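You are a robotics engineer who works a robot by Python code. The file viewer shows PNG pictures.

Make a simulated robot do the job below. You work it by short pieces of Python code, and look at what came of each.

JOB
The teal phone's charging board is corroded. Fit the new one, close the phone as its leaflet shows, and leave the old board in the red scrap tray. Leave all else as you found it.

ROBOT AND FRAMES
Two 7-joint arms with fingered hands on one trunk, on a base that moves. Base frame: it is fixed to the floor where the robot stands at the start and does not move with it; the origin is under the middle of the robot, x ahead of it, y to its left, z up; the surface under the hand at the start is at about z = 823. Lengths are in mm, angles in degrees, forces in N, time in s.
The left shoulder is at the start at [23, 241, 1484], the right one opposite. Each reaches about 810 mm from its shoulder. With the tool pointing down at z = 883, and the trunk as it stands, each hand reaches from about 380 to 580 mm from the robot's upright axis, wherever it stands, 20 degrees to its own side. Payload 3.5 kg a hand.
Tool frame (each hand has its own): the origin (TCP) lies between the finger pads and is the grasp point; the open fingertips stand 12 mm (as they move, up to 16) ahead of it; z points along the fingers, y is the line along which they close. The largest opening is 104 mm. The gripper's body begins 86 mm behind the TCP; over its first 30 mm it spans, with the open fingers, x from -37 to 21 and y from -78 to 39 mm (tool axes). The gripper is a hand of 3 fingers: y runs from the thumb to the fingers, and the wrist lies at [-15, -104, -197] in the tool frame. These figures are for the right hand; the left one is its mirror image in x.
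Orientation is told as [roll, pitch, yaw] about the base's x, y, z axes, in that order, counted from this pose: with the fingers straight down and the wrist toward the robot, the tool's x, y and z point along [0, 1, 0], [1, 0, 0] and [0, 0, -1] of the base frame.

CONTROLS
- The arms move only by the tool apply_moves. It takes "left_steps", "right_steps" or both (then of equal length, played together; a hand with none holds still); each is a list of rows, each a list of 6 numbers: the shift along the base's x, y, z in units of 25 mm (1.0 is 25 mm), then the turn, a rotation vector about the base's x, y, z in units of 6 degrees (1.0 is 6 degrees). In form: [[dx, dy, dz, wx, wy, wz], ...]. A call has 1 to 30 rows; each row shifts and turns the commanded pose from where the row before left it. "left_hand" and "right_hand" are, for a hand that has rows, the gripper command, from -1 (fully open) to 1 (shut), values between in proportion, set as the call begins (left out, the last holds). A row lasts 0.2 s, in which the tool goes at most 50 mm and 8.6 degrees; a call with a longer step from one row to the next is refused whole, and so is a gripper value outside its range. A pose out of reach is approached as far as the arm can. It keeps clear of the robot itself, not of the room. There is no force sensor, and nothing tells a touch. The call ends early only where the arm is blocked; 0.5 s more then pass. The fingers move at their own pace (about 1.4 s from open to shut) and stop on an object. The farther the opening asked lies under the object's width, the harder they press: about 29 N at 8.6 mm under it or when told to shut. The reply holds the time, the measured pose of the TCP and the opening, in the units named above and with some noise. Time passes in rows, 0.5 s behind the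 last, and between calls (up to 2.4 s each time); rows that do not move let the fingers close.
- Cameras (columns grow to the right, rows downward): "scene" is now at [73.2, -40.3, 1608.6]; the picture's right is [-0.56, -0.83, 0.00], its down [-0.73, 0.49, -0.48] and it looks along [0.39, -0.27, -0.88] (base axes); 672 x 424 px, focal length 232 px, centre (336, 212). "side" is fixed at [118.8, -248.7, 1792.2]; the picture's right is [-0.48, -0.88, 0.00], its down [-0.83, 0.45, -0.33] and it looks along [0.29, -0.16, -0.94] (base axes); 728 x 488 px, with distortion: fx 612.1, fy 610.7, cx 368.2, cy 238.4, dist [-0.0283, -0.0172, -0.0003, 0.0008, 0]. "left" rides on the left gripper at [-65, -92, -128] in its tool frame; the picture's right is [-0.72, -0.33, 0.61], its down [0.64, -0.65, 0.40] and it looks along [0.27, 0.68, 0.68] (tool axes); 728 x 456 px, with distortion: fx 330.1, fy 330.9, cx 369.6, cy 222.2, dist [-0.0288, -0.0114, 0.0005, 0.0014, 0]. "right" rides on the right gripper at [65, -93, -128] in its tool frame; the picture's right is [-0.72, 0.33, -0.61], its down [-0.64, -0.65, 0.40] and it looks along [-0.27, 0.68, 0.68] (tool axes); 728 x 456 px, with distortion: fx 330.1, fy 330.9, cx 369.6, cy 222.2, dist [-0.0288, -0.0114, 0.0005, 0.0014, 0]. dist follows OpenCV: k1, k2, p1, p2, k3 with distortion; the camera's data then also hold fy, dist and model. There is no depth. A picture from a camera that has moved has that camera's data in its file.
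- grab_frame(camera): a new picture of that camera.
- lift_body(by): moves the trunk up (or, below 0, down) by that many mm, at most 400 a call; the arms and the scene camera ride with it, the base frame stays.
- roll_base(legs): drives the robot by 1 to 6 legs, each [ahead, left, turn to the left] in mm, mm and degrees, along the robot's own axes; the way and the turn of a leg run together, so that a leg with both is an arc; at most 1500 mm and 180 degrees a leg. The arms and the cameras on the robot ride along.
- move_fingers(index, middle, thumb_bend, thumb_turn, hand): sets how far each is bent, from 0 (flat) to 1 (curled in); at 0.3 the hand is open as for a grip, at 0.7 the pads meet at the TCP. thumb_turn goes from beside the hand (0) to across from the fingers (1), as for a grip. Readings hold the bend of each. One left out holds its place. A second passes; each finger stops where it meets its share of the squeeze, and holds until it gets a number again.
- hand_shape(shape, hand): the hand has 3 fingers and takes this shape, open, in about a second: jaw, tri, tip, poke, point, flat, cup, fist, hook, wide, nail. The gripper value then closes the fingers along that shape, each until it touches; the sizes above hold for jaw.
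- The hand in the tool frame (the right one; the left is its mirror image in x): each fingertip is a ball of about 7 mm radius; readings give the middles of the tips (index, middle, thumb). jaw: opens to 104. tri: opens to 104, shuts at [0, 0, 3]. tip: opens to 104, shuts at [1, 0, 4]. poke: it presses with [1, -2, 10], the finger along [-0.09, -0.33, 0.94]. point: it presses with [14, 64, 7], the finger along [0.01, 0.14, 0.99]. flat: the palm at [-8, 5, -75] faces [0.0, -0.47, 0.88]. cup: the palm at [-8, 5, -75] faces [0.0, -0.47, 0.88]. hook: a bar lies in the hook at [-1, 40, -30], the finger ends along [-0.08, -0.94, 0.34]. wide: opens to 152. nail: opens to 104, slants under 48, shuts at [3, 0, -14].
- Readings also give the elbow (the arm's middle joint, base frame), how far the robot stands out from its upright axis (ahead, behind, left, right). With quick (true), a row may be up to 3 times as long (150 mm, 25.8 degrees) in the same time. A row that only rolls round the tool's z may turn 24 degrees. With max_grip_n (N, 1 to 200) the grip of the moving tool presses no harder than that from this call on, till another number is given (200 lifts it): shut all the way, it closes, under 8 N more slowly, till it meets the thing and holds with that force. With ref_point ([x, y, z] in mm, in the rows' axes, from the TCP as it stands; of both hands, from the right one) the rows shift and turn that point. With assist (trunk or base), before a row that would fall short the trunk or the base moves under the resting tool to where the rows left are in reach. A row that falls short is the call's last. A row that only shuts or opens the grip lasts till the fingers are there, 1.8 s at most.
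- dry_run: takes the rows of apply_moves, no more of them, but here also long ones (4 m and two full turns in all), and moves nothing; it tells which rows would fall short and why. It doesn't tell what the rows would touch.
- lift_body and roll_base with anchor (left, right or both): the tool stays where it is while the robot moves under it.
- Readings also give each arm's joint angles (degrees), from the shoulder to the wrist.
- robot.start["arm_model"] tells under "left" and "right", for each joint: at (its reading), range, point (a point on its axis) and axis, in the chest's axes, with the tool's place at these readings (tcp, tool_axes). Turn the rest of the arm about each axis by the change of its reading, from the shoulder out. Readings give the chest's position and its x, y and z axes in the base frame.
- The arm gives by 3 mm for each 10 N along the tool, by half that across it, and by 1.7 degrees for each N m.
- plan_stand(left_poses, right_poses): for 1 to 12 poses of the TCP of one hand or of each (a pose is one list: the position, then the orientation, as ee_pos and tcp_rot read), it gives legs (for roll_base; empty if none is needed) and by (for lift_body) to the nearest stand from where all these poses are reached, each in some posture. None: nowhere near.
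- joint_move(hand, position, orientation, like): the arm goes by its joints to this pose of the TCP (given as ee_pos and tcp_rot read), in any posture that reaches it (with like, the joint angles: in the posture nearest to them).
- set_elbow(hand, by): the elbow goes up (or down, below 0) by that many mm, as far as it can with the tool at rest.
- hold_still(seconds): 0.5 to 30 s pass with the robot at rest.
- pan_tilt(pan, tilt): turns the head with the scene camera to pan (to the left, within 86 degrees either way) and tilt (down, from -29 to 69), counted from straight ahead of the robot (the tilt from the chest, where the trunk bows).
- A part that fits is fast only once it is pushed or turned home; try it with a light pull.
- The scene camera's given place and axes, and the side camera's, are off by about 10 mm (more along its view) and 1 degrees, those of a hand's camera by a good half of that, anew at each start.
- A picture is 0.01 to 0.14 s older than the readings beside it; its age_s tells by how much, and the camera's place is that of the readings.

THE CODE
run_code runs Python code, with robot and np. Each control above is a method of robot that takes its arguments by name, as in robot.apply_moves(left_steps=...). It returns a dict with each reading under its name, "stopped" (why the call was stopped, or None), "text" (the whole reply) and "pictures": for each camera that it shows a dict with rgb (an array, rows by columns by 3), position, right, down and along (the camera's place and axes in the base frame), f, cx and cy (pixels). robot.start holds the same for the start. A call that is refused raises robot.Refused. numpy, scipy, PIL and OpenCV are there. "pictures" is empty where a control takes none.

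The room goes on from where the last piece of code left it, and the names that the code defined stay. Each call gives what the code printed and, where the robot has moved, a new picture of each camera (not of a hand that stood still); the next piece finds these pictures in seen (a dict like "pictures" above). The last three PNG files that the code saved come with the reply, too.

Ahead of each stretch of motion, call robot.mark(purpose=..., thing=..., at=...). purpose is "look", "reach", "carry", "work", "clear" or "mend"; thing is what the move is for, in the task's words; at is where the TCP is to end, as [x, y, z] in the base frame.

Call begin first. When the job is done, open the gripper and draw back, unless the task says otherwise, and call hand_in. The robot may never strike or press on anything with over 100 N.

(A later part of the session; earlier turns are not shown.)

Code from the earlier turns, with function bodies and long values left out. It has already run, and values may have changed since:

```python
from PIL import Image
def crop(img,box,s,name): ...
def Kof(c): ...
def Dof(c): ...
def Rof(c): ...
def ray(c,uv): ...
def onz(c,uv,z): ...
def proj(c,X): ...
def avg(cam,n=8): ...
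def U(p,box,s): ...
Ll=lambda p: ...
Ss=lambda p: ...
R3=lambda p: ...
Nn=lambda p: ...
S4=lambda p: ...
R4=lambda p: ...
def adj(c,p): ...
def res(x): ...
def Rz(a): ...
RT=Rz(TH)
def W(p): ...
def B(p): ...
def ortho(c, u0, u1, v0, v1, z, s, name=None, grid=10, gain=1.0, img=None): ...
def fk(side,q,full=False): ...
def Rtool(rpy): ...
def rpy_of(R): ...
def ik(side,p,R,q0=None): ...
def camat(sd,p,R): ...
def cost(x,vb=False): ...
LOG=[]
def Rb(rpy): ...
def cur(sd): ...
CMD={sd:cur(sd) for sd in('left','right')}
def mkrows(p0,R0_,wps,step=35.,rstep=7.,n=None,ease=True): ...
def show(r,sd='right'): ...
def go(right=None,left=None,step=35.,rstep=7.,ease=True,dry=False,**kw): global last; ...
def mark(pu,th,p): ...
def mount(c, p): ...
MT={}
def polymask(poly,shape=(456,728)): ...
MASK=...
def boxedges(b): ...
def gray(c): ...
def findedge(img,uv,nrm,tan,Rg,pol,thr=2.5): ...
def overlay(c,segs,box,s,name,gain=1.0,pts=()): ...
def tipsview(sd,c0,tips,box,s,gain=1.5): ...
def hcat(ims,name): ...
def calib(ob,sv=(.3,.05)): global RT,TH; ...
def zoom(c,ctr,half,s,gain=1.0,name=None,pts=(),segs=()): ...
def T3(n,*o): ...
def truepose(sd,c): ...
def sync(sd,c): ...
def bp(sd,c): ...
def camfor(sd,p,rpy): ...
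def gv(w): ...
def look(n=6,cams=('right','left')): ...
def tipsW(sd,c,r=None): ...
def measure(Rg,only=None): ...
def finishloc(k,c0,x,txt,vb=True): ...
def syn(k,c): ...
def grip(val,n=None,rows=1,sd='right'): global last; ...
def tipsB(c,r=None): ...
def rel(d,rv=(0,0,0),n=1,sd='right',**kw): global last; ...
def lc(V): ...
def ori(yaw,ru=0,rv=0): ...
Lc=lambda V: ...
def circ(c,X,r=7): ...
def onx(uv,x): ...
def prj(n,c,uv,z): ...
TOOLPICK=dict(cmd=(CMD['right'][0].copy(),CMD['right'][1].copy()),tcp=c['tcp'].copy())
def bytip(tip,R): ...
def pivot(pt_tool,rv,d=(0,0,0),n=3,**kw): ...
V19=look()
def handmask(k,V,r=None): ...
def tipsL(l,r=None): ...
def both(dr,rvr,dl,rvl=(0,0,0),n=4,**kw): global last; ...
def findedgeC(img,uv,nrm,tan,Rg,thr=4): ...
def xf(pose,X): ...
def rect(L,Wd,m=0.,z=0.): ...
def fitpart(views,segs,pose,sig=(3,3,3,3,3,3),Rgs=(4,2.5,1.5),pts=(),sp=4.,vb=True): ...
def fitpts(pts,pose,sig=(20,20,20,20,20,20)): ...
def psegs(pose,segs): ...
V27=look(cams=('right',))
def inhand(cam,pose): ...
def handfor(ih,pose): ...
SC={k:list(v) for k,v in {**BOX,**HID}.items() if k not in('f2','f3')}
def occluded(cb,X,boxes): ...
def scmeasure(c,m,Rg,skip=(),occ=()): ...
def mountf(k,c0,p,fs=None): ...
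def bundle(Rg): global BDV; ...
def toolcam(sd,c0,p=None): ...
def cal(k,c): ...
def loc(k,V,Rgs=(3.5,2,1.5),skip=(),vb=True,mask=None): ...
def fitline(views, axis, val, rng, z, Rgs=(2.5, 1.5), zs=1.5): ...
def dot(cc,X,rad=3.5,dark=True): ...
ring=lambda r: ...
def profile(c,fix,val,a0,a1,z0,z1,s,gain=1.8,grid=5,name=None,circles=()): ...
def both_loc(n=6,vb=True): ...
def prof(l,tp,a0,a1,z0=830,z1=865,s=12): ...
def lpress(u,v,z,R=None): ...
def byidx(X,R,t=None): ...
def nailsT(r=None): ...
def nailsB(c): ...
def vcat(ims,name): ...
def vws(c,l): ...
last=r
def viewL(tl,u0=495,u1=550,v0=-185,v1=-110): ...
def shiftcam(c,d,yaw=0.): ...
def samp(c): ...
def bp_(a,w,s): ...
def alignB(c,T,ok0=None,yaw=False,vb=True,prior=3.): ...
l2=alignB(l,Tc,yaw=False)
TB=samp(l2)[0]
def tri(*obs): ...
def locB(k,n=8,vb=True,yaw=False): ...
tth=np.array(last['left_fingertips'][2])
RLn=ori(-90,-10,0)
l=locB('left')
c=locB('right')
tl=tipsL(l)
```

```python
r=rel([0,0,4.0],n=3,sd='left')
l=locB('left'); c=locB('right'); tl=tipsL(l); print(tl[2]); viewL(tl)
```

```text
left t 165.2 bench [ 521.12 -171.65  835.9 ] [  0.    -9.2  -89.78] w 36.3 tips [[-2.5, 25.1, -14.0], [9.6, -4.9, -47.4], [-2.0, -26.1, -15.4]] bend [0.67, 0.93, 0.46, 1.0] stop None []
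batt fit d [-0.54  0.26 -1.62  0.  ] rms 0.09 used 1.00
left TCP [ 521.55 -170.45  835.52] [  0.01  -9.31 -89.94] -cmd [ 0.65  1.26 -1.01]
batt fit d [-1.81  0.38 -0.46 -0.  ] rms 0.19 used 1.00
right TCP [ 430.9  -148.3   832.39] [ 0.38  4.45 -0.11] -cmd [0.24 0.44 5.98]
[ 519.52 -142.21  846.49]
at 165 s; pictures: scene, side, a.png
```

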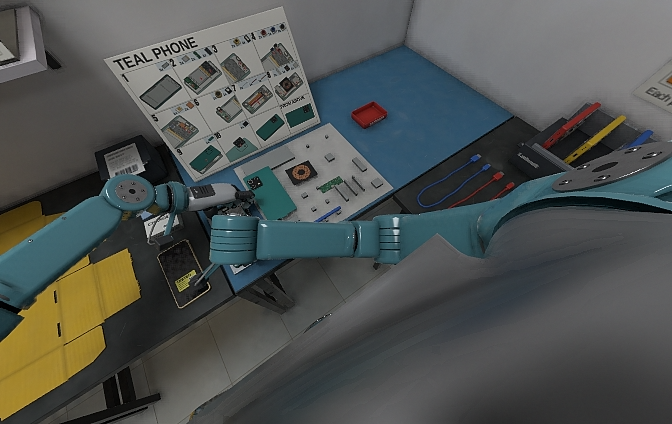

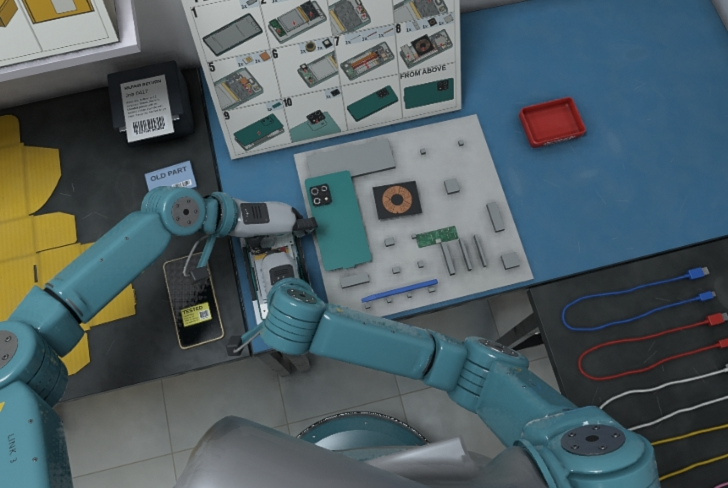

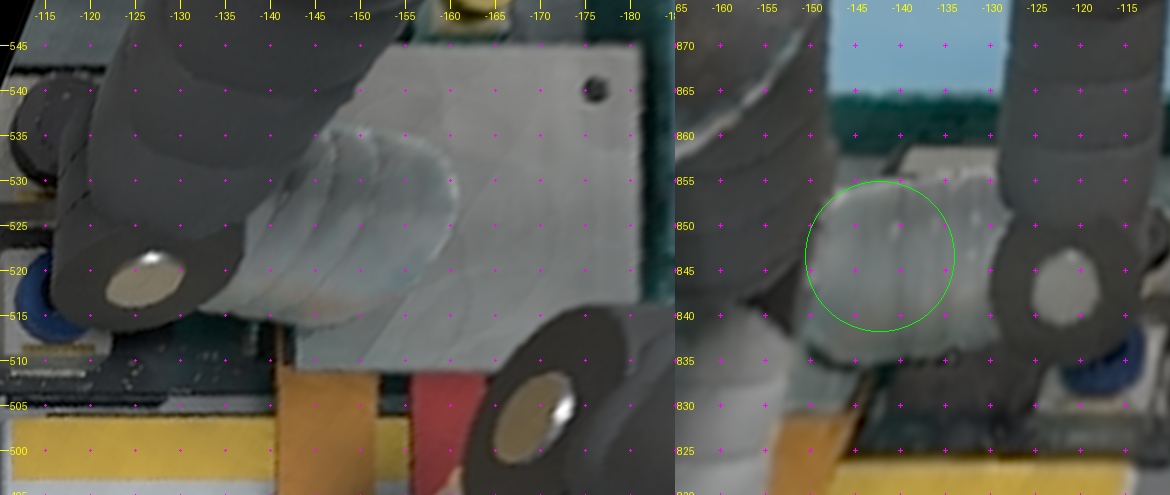

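```python
r=rel([0,0,3.0],n=3,sd='left')
l=locB('left'); c=locB('right'); tl=tipsL(l); print(tl[2]); viewL(tl)
```

```text
left t 165.9 bench [ 520.19 -170.86  838.6 ] [  0.1   -9.3  -89.88] w 35.8 tips [[-2.5, 25.1, -14.0], [9.6, -4.9, -47.4], [-1.1, -25.4, -15.3]] bend [0.67, 0.93, 0.47, 1.0] stop None []
batt fit d [ 0.79 -0.54 -0.23  0.  ] rms 0.07 used 1.00
left TCP [ 521.04 -170.83  838.32] [  0.05  -9.4  -89.99] -cmd [ 0.14  0.88 -1.2 ]
batt fit d [-1.79  0.42 -0.4  -0.  ] rms 0.19 used 1.00
right TCP [ 430.9  -148.27  832.43] [ 0.37  4.46 -0.11] -cmd [0.24 0.47 6.02]
[ 519.92 -143.27  849.27]
at 166 s; pictures: scene, side, a.png
```

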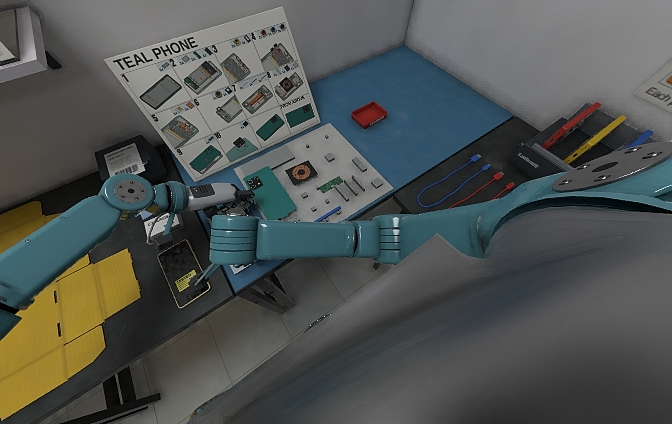

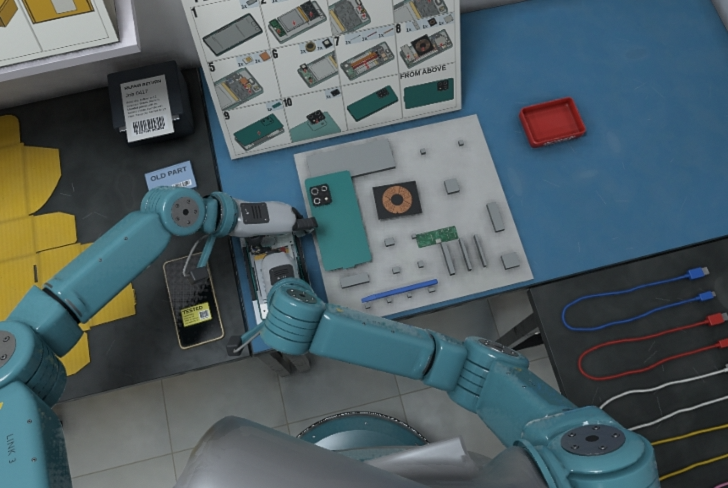

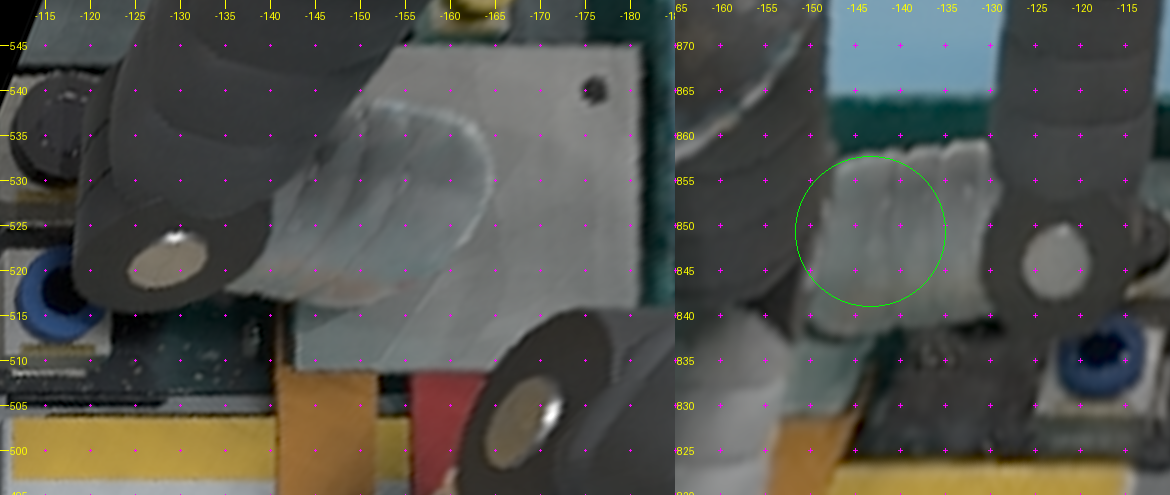

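```python
l=locB('left',n=20,vb=False)
a=zoom(l,(505,100),(35,40),9,1.8); b=zoom(l,(480,232),(40,40),9,1.8)
hcat([a,b],'a.png')
hcat([zoom(l,(335,245),(35,40),9,1.8),zoom(l,(305,265),(40,40),9,1.8)],'b.png');
```

```text
origin (470, 60) s 9; origin (440, 192) s 9; origin (300, 205) s 9; origin (265, 225) s 9;
at 166 s; pictures: a.png, b.png
```

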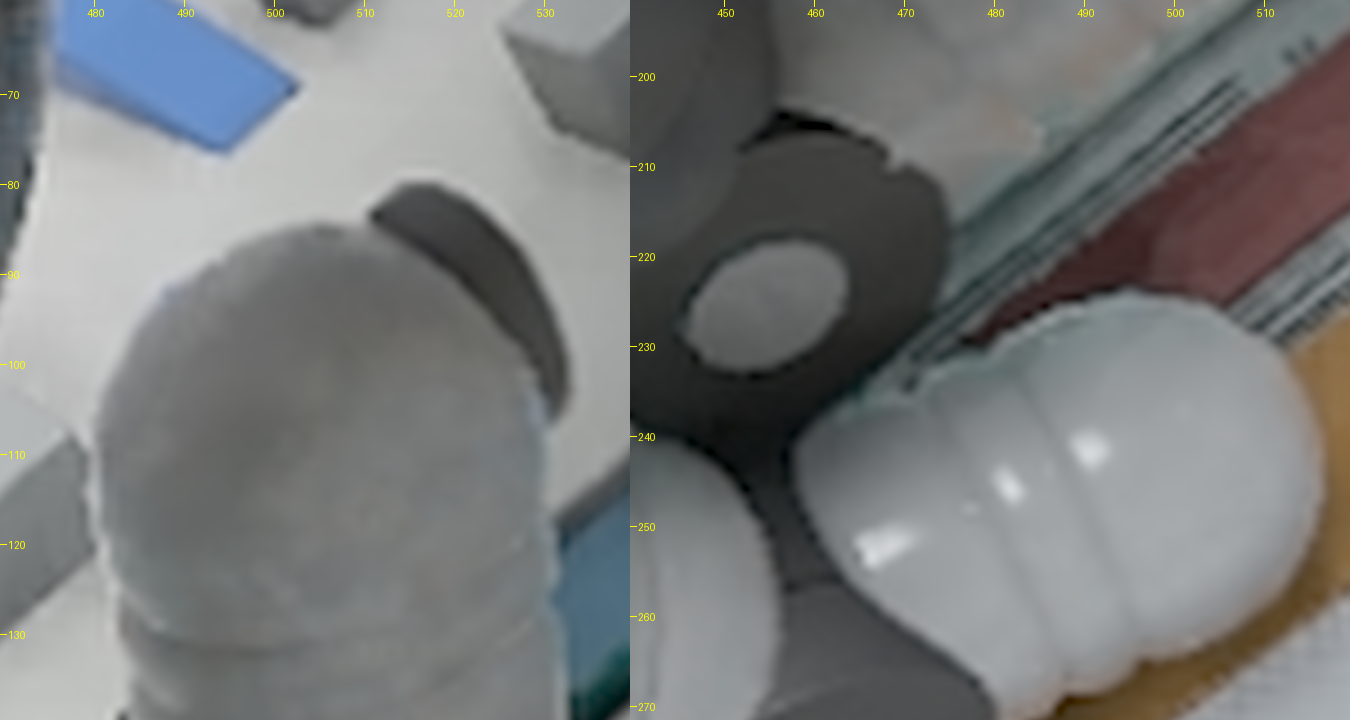

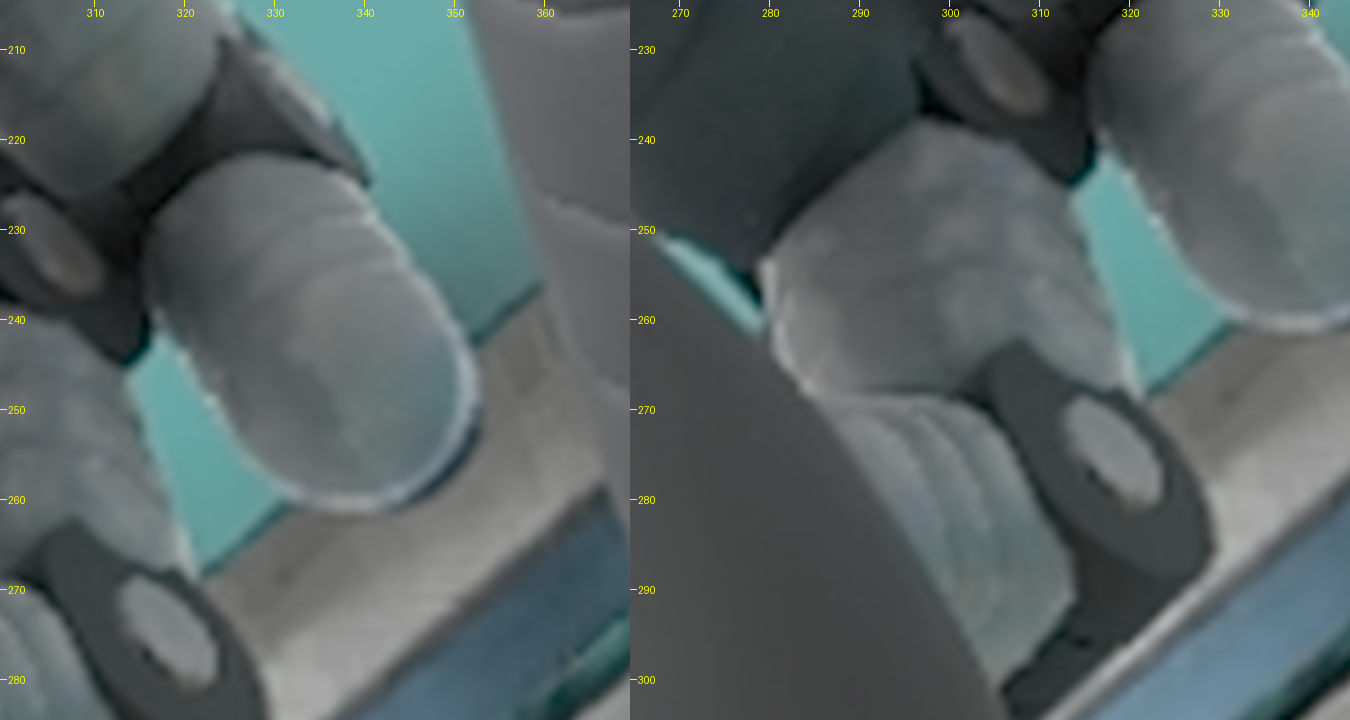

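```python
print(TOOLPICK, SC['n1'],SC['n2'],SC['s3'],SC['s4'],SC['E'],SC['f1'])
for r_ in LOG:
    if 29<r_['time_s']<42 or 54<r_['time_s']<60: print(r_['time_s'],B(r_['right_ee_pos']).round(1),np.round(rpy_of(RT.T@Rtool(r_['right_tcp_rot'])),1),r_['right_width'],r_['right_fingertips'][0],r_['right_fingertips'][2])
c27=loc('right',V27,vb=False,mask=MASK['right']) if 'fl' in V27['right'] else None
hcat([ortho(l,360,440,-440,-225,830,4,None,gain=1.3),Image.fromarray(V27['right']['rgb'])],'a.png')
Image.fromarray(V19['right']['rgb']).save('b.png')
```

```text
{'cmd': (array([ 287.81, -449.55,  816.3 ]), array([[ 0.26,  0.97,  0.  ],
       [ 0.97, -0.26,  0.  ],
       [ 0.  ,  0.  , -1.  ]])), 'tcp': array([ 394.3 , -363.36,  817.65])} [np.float64(376.1949618447793), np.float64(385.32438932214274), np.float64(-241.68927553838938), np.float64(-232.65156340099134), np.float64(832.3159113476624)] [np.float64(376.86409676705614), np.float64(384.60684143350034), np.float64(-277.1498673313131), np.float64(-269.33385985246116), np.float64(832.2529647423485)] [np.float64(422.285469367006), np.float64(431.3796111257159), np.float64(-338.9517341673073), np.float64(-327.79434464211903), np.float64(832.2330529787132)] [np.float64(421.9646202688624), np.float64(431.6318258047407), np.float64(-379.4369442385166), np.float64(-371.5880048484408), np.float64(832.1790001324617)] [np.float64(418.92147899223613), np.float64(434.7858427608733), np.float64(-286.4279531504333), np.float64(-240.1452335562035), np.float64(832.3075522584497)] [np.float64(397.4315705211892), np.float64(452.8955868362331), np.float64(-425.6151006500497), np.float64(-417.56460969693927), np.float64(835.7004445042285)]
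31.0 [ 391.3 -328.2  842.8] [ 0.2 -0.3 -0.3] 20.1 [1.6, 18.0, -14.5] [3.1, -18.3, -15.4]
32.8 [ 396.  -363.6  815.2] [-0.1  0.3  0.3] 20.8 [1.6, 18.0, -14.5] [3.1, -18.3, -15.4]
34.6 [ 395.9 -363.5  815.5] [-0.1  0.3  0.3] 4.4 [3.3, 8.7, -13.8] [3.3, -11.3, -14.6]
35.6 [ 395.  -362.7  840.1] [0.  0.4 0.4] 3.9 [4.2, 7.8, -12.9] [3.3, -11.3, -14.6]
37.1 [ 387.1 -274.4  840. ] [-0.2  0.3 -2.6] 3.9 [4.2, 7.8, -12.9] [3.3, -11.3, -14.6]
38.2 [ 394.2 -253.7  834.6] [-2.6 -0.1 -4.4] 3.8 [4.2, 7.8, -12.9] [1.9, -11.2, -15.1]
39.4 [ 393.3 -232.1  833.4] [-2.7 -0.1 -4.5] 3.4 [4.2, 7.8, -12.9] [2.3, -10.7, -15.1]
40.4 [ 392.2 -230.7  847.3] [-11.9  -0.9  -4.3] 2.5 [3.4, 7.0, -12.9] [2.3, -10.7, -15.1]
54.5 [ 395.6 -363.7  824.2] [-0.2  0.2  1.3] 2.9 [3.9, 6.1, -13.0] [4.2, -11.6, -15.2]
55.2 [ 396.2 -362.4  819.5] [ 0.  -0.7  1.3] 4.0 [4.6, 6.3, -14.1] [4.2, -11.6, -15.2]
55.9 [ 394.5 -363.7  818.3] [ 0.  -0.6  1.3] 6.9 [2.9, 9.9, -14.4] [4.4, -13.0, -15.1]
56.7 [ 394.6 -363.8  818.5] [-0.1 -0.6  1.3] 17.7 [2.8, 15.8, -14.1] [3.2, -16.6, -15.2]
58.4 [ 375.9 -300.7  875.8] [ 0.2 -0.2 10.1] 17.7 [2.8, 15.8, -14.1] [3.2, -16.6, -15.2]
at 166 s; pictures: a.png, b.png
```

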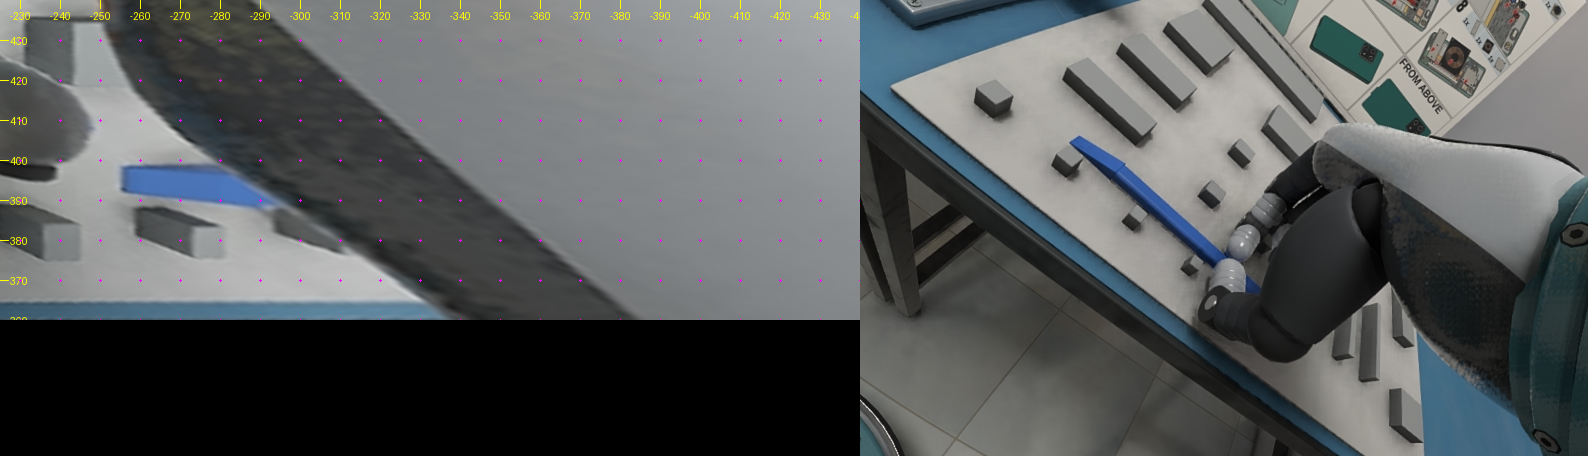

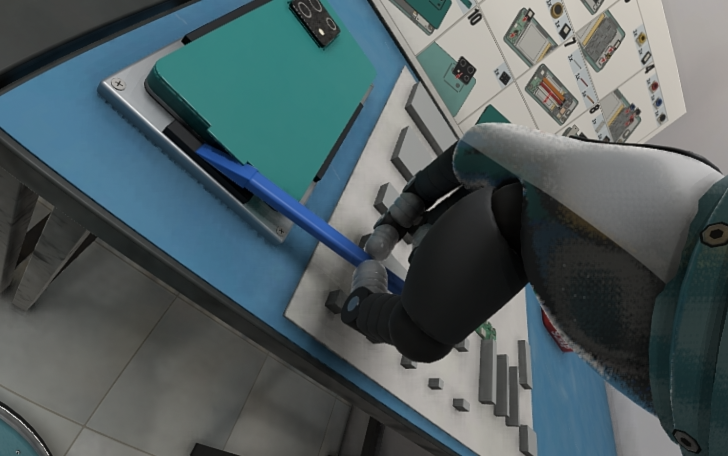

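```python
mark('reach','bottom bracket',[382,-144,838])
tix=np.array([1.3,26.9,-13.8]); R=ori(0,0,7)
pR=np.array([412,-143.3,848.5])-R@tix
pr=B(CMD['right'][0]); pl=B(CMD['left'][0])
r=go(right=[(pr+[0,0,13],ori(0,0,6)),(pR+[6,0,3],R),(pR,R)],left=[(pl+[0,3,14],ori(-90,-10,0)),(np.array([512,-110,872.]),ori(-90,-18,0)),(np.array([500,-58,872.]),ori(-90,-30,0))],step=25)
c=locB('right'); l=locB('left'); tp=tipsB(c); print(tp[0],tp[2])
ortho(c,385,470,-190,-95,838,7,'a.png',gain=1.4,grid=5);
```

```text
right t 168.3 bench [ 383.7  -144.07  835.7 ] [ 0.3   6.8  -0.08] w 41.2 tips [[0.7, 28.0, -13.1], [-8.9, -4.5, -46.8], [1.0, -28.1, -14.6]] bend [0.64, 0.93, 0.42, 1.0] stop None []
left t 168.3 bench [500.43 -57.85 868.8 ] [  0.1  -29.9  -89.88] w 35.8 tips [[-2.5, 25.1, -14.0], [9.6, -4.9, -47.4], [-1.5, -26.6, -15.0]] bend [0.67, 0.93, 0.48, 1.0] stop None []
batt fit d [-0.71  0.35 -0.37 -0.  ] rms 0.28 used 1.00
right TCP [ 382.98 -144.9   836.64] [ 0.07  6.88 -0.08] -cmd [-0.64 -0.3  -1.44]
batt fit d [-0.6   1.65 -0.02 -0.  ] rms 0.38 used 0.85
left TCP [500.86 -57.43 869.93] [  0.19 -29.96 -89.94] -cmd [ 0.86  0.57 -2.07]
[ 412.34 -144.26  846.3 ] [ 356.83 -143.88  854.5 ]
at 168 s; pictures: scene, right, left, side, a.png
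```

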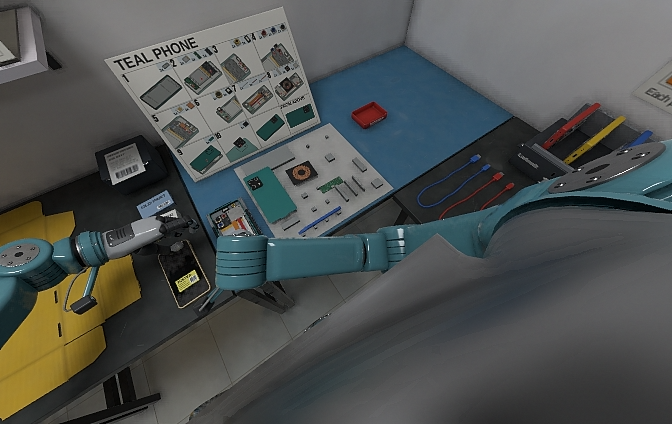

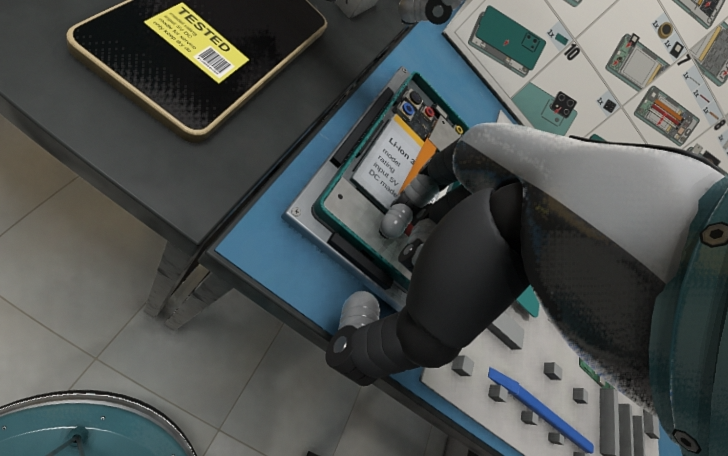

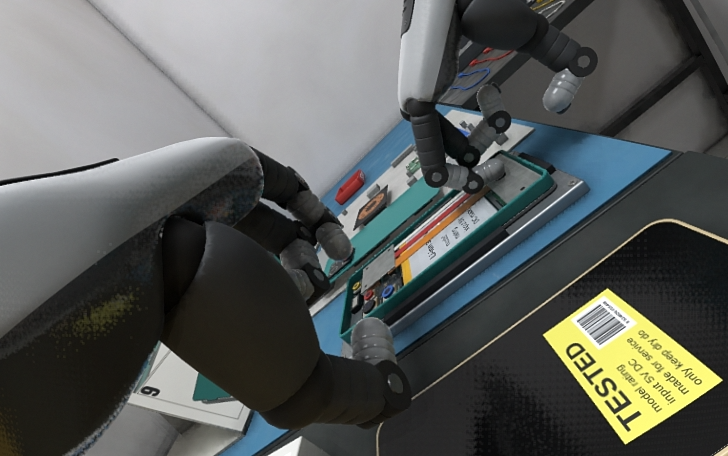

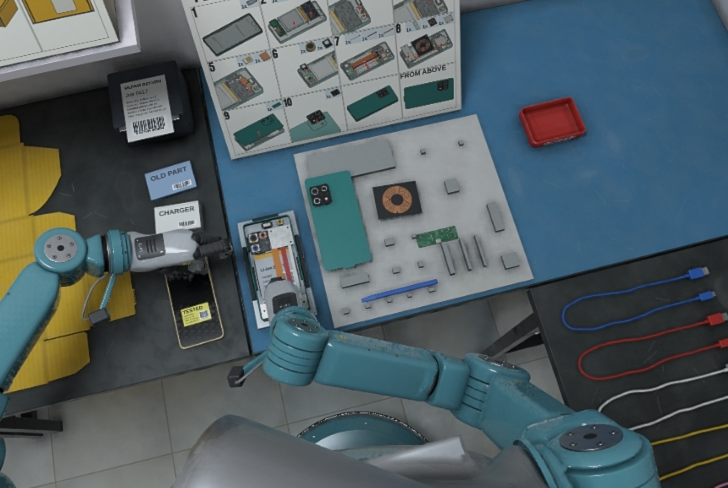

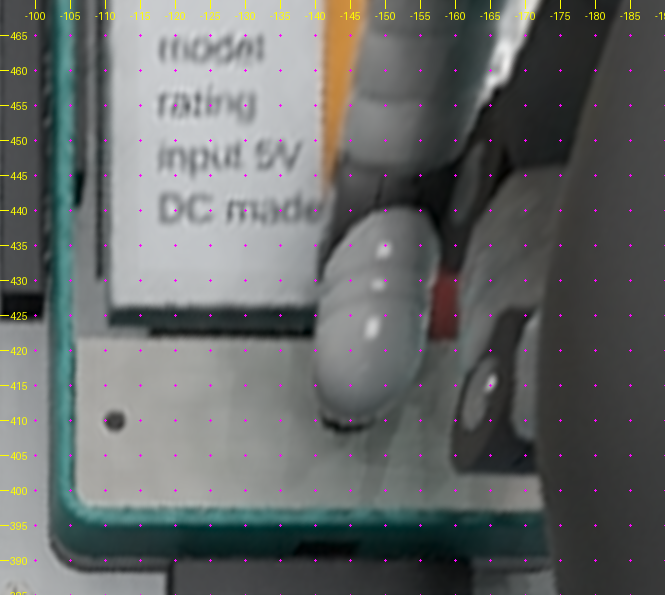

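```python
l=loc('left',{'left':avg('left',16),'right':c},mask=MASK['left'])
a=profile(l,'v',-144,325,465,828,885,9,gain=1.6,circles=[(tp[0,0],tp[0,2],7.3),(tp[2,0],tp[2,2],8.3)]); a.save('a.png')
```

```text
left n 70 med 0.07 sd [0.35 0.15 0.46] TCP [500.64 -59.04 869.68] [  0.19 -29.95 -89.97] -cmd [ 0.64 -1.04 -2.32]
at 168 s; pictures: a.png
```

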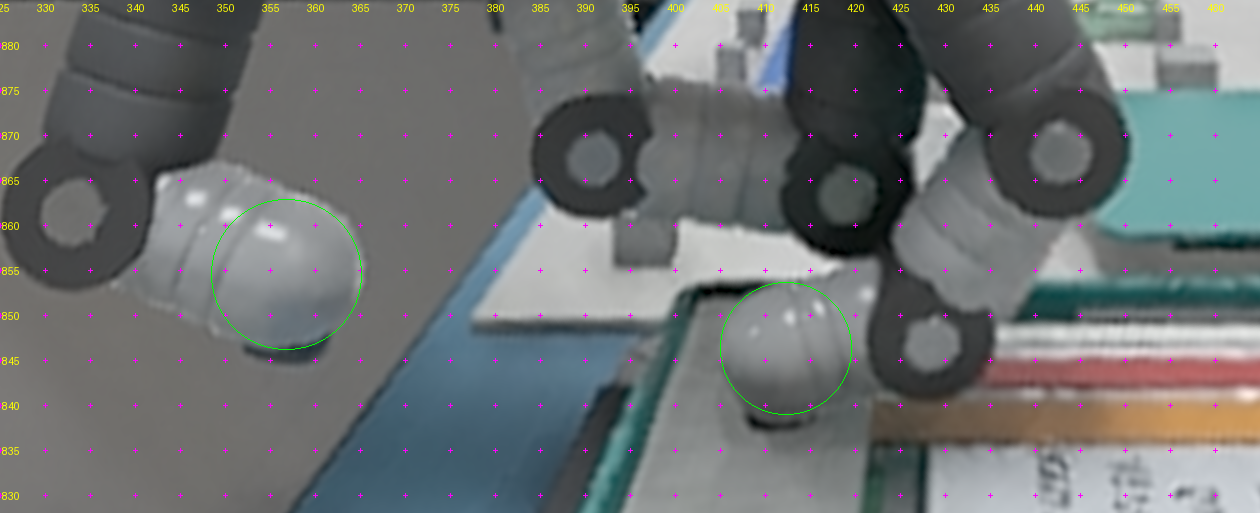

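```python
mark('work','bottom bracket',c['tcp']+[44,1,-1.8])
r=rel([0,0.9,-1.8],n=1)
c=locB('right'); tp=tipsB(c); print(tp[0])
```

```text
right t 169.1 bench [ 383.78 -143.22  834.1 ] [ 0.3   6.8  -0.08] w 41.3 tips [[0.0, 27.1, -14.3], [-8.9, -4.5, -46.8], [1.0, -28.1, -14.6]] bend [0.64, 0.93, 0.42, 1.0] stop None []
batt fit d [-0.39  0.81  0.57  0.  ] rms 0.28 used 0.97
right TCP [ 382.3  -144.17  835.48] [ 0.09  6.79 -0.15] -cmd [-1.32 -0.47 -0.81]
[ 410.9  -144.27  846.47]
at 169 s; pictures: scene, side
```

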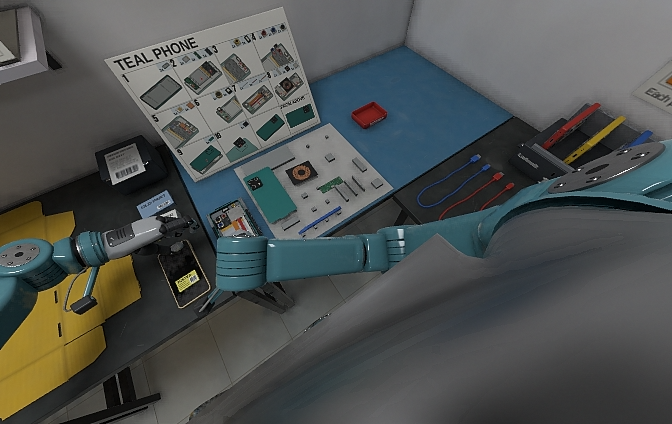

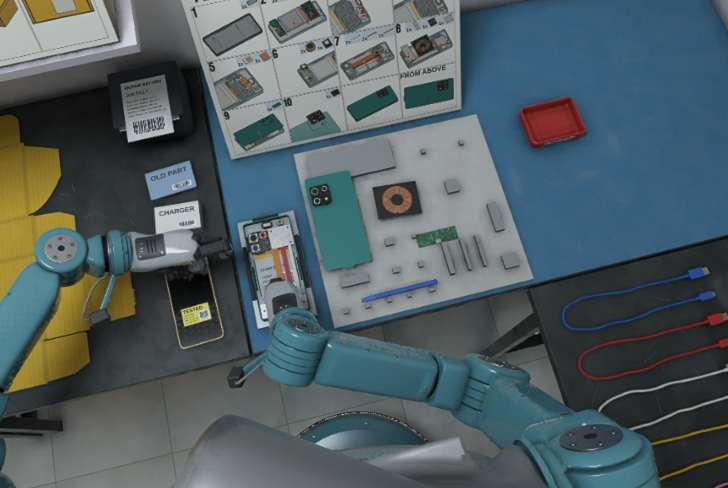

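```python
r=rel([22,0,-0.3],n=1)
c=locB('right'); tp=tipsB(c); print(tp[0],tp[2])
ortho(c,385,480,-190,-95,838,7,'a.png',gain=1.4,grid=5);
```

```text
right t 170.0 bench [ 403.21 -142.74  834.6 ] [ 0.    6.9  -0.18] w 41.0 tips [[0.0, 27.1, -14.3], [-8.9, -4.5, -46.8], [1.0, -28.1, -14.6]] bend [0.64, 0.93, 0.42, 1.0] stop None []
batt fit d [-0.51  1.18  0.78  0.  ] rms 0.23 used 0.82
right TCP [ 403.98 -142.77  833.96] [ 0.02  6.87 -0.11] -cmd [-1.64  0.93 -2.02]
[ 432.59 -142.83  844.92] [ 377.83 -141.72  851.82]
at 170 s; pictures: scene, right, side, a.png
```

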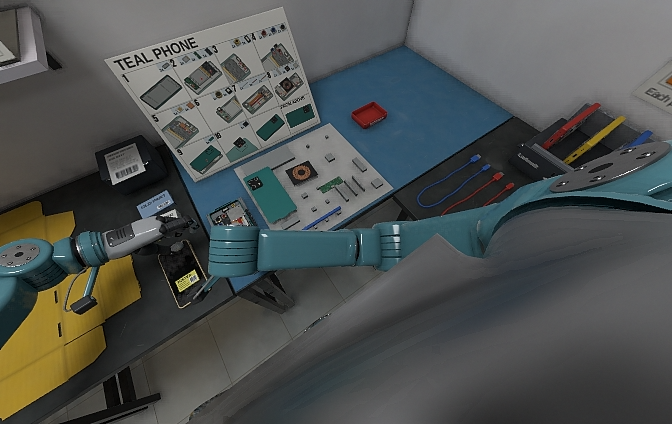

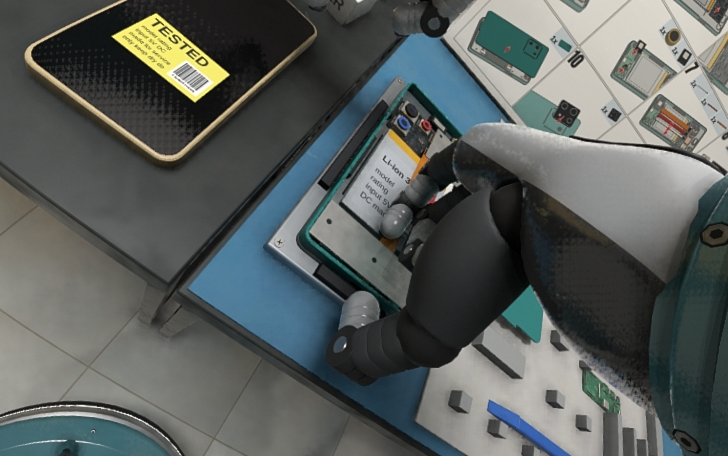

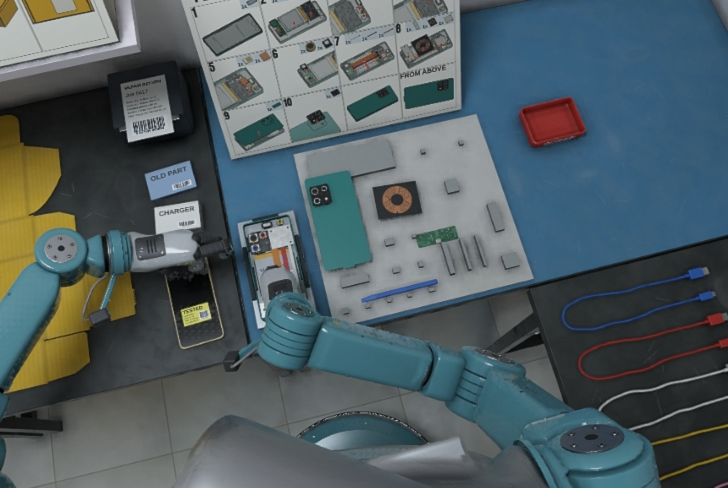

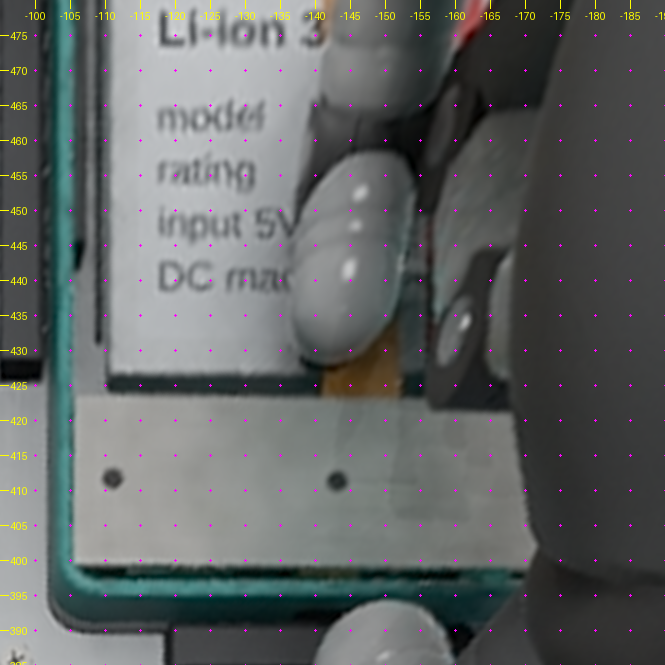

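```python
syn('right',c)
TIPT=np.array([97.,0,-5.4])
def bytip(X,R): return (np.array(X,float)-R@TIPT,R)
print(bytip([546,-155,835],ori(90,0,-19))[0],bytip([426,-135,836],ori(90,0,-5))[0])
go(right=[([395,-362,835],ori(0)),([500,-260,880],ori(60)),bytip([548,-155,845],ori(90,0,-19)),bytip([543,-155,838],ori(90,0,-10)),bytip([426,-135,836],ori(90,0,-5))],dry=True,step=150,rstep=25)
go(left=[([460,-143,850],ori(-90)),([455,-140,850],ori(-45)),([455,-140,832],ori(0)),([427,-263,840],ori(0)),([427,-333,830],ori(0)),([477,-335,830],ori(0)),([425,-421,835],ori(-90)),([425,-478,835],ori(-90))],dry=True,step=100,rstep=25)
```

```text
[ 639.47 -155.    861.47] [ 523.1  -135.    839.07]
8 every row is in reach
right fingertips at the last pose, as now bent (base frame): [[477.0, -238.0, 852.0], [476.0, -270.0, 886.0], [463.0, -291.0, 853.0]]
13 left hand would fall short: row 4, 5, 6, 7, 8, 9, 10, 11, 12, 13 (row 4: the arm would meet the other arm; short by 2.0 mm and 9.0 degrees; no clear posture reaches the last pose from here; it does with the base 0.0 mm ahead and -100.0 to the left; with assist the robot looks for a place from which the rows are in reach)
left fingertips at the last pose, as now bent (base frame): [[280.0, -594.0, 847.0], [298.0, -569.0, 880.0], [294.0, -545.0, 848.0]]
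at 170 s; pictures: scene, side
```

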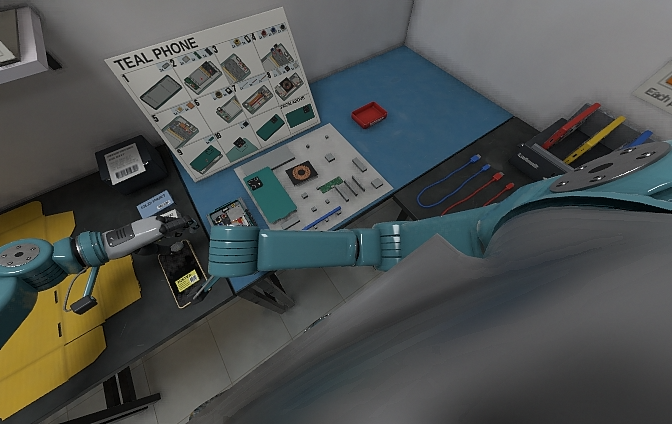

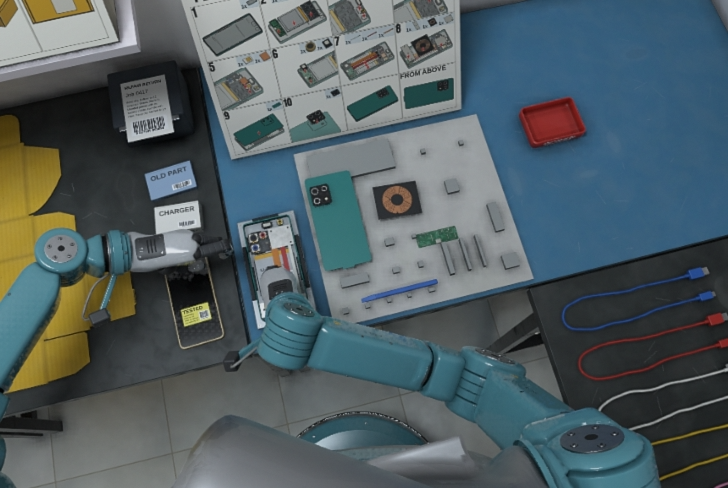

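```python
mark('reach','pry tool',[394.3,-362.5,817.6])
r=go(right=[(c['tcp']+[0,-4,14],ori(0,0,4)),([396,-200,856],ori(0)),([394.5,-345,848],ori(0)),([394.3,-362.5,828],ori(0))],right_hand=gv(19),max_grip_n=5,step=35)
V={'right':avg('right',8)}; c=loc('right',V); tp=tipsB(c); print(tp[0],tp[2])
hcat([ortho(c,370,430,-400,-255,830,6,None,gain=1.3,grid=5)],'a.png')
zoom(c,(260,180),(110,90),5,1.3,'b.png');
```

```text
right t 172.1 bench [ 395.42 -363.57  827.  ] [ 0.2   0.2  -0.08] w 20.2 tips [[3.0, 16.7, -14.1], [-8.9, -4.5, -46.8], [1.7, -18.1, -14.5]] bend [0.72, 0.93, 0.5, 1.0] stop None []
right n 88 med 0.04 sd [0.15 0.11 0.08] TCP [ 396.17 -364.06  826.83] [0.09 0.28 0.02] -cmd [ 1.87 -1.56 -1.17]
[ 412.94 -361.08  840.85] [ 378.14 -362.39  841.42]
origin (150, 90) s 5;
at 172 s; pictures: scene, right, side, a.png, b.png
```

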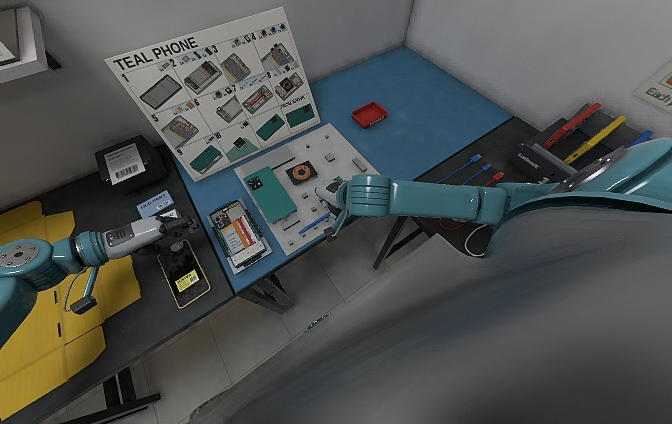

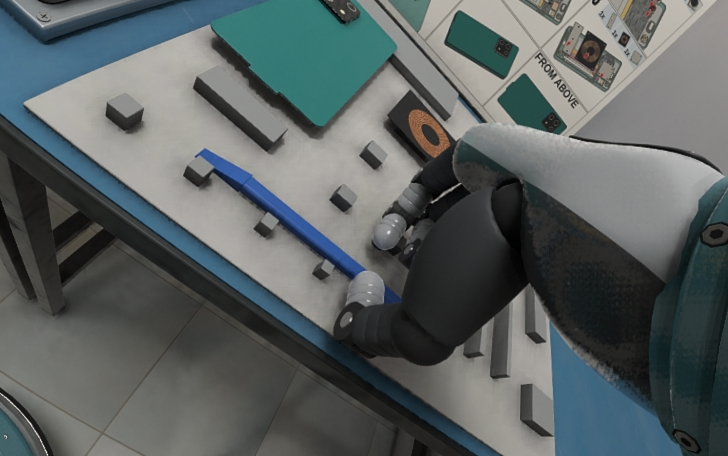

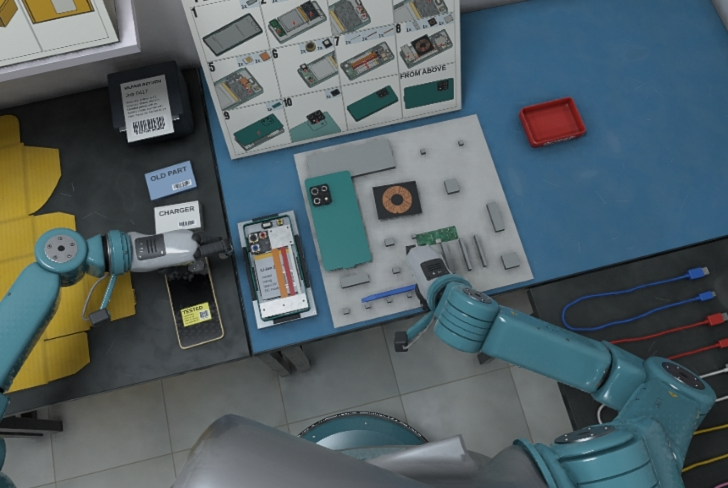

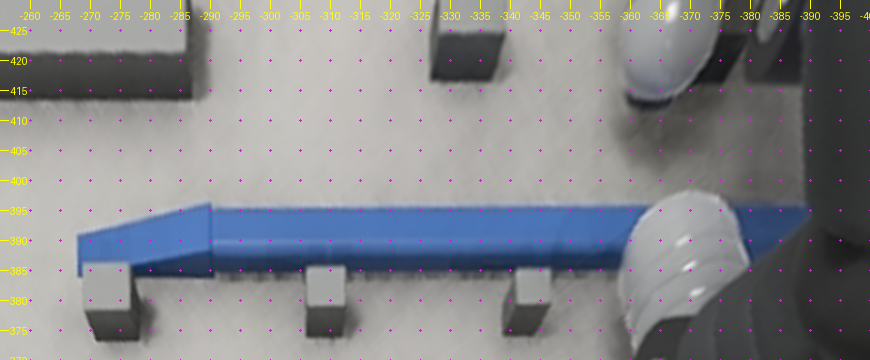

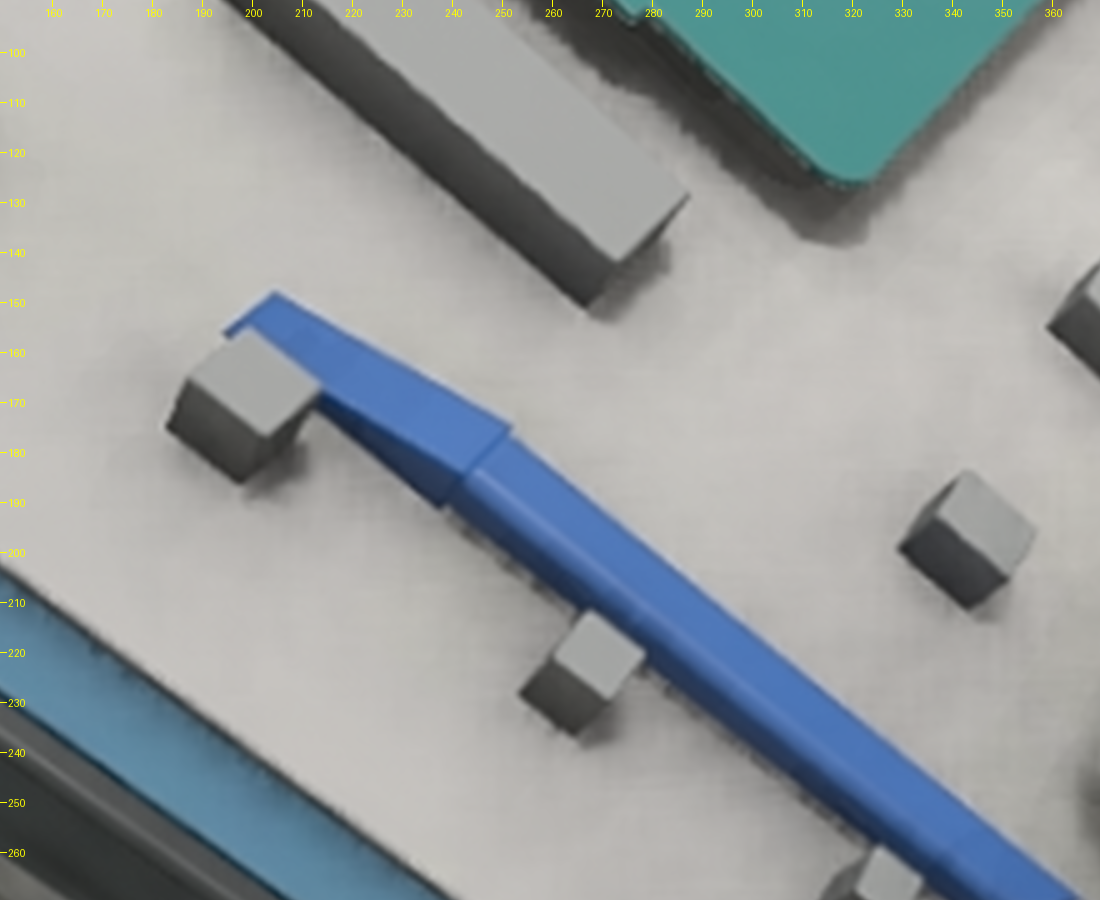

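```python
syn('right',c)
r=go(right=[([393.6,-363.8,822],ori(0)),([393.6,-363.8,817.0],ori(0))],step=5,ease=False)
c=loc('right',{'right':avg('right',6)})
r=grip(1,6)
c=loc('right',{'right':avg('right',6)})
TOOLS=[((0,-3.6,.3),(0,3.6,.3)),((-22.5,-3.6,7),(-22.5,3.6,7)),((-1,-3.6,.6),(-21.5,-3.6,6.7)),((-1,3.6,.6),(-21.5,3.6,6.7)),((-4,3.6,0),(-21.5,3.6,0)),((-26,-3.25,6.75),(-80,-3.25,6.75)),((-26,3.25,.25),(-80,3.25,.25))]
pt=fitpart([(c,None)],TOOLS,[392.3,-266.4,823,0,0,90],sig=(2,2,.3,1,1,2),Rgs=(3,2,1.5),sp=3)
zoom(c,(270,190),(110,90),5,1.3,'b.png',segs=psegs(pt,TOOLS));
```

```text
right t 173.0 bench [ 392.77 -361.38  815.8 ] [-0.3   0.   -0.08] w 20.2 tips [[3.0, 16.7, -14.1], [-8.9, -4.5, -46.8], [1.7, -18.1, -14.5]] bend [0.72, 0.93, 0.5, 1.0] stop None []
right n 84 med 0.07 sd [0.14 0.1  0.08] TCP [ 393.75 -363.15  817.56] [-0.27 -0.1  -0.06] -cmd [0.15 0.65 0.56]
right t 174.8 bench [ 392.94 -361.23  816.3 ] [-0.3  -0.1  -0.08] w 4.3 tips [[3.5, 7.2, -13.9], [-9.3, -4.0, -52.8], [3.2, -12.1, -16.0]] bend [0.75, 0.97, 0.5, 1.0] stop None []
right n 82 med 0.10 sd [0.15 0.11 0.09] TCP [ 393.96 -362.92  817.89] [-0.23 -0.17 -0.03] -cmd [0.36 0.88 0.89]
pose [ 392.03 -265.91  822.98    0.22   -1.61   90.98] n [49] med 0.09 sd [0.24 0.12 0.28 0.77 0.63 0.52]
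origin (160, 100) s 5;
at 175 s; pictures: scene, right, side, b.png
```

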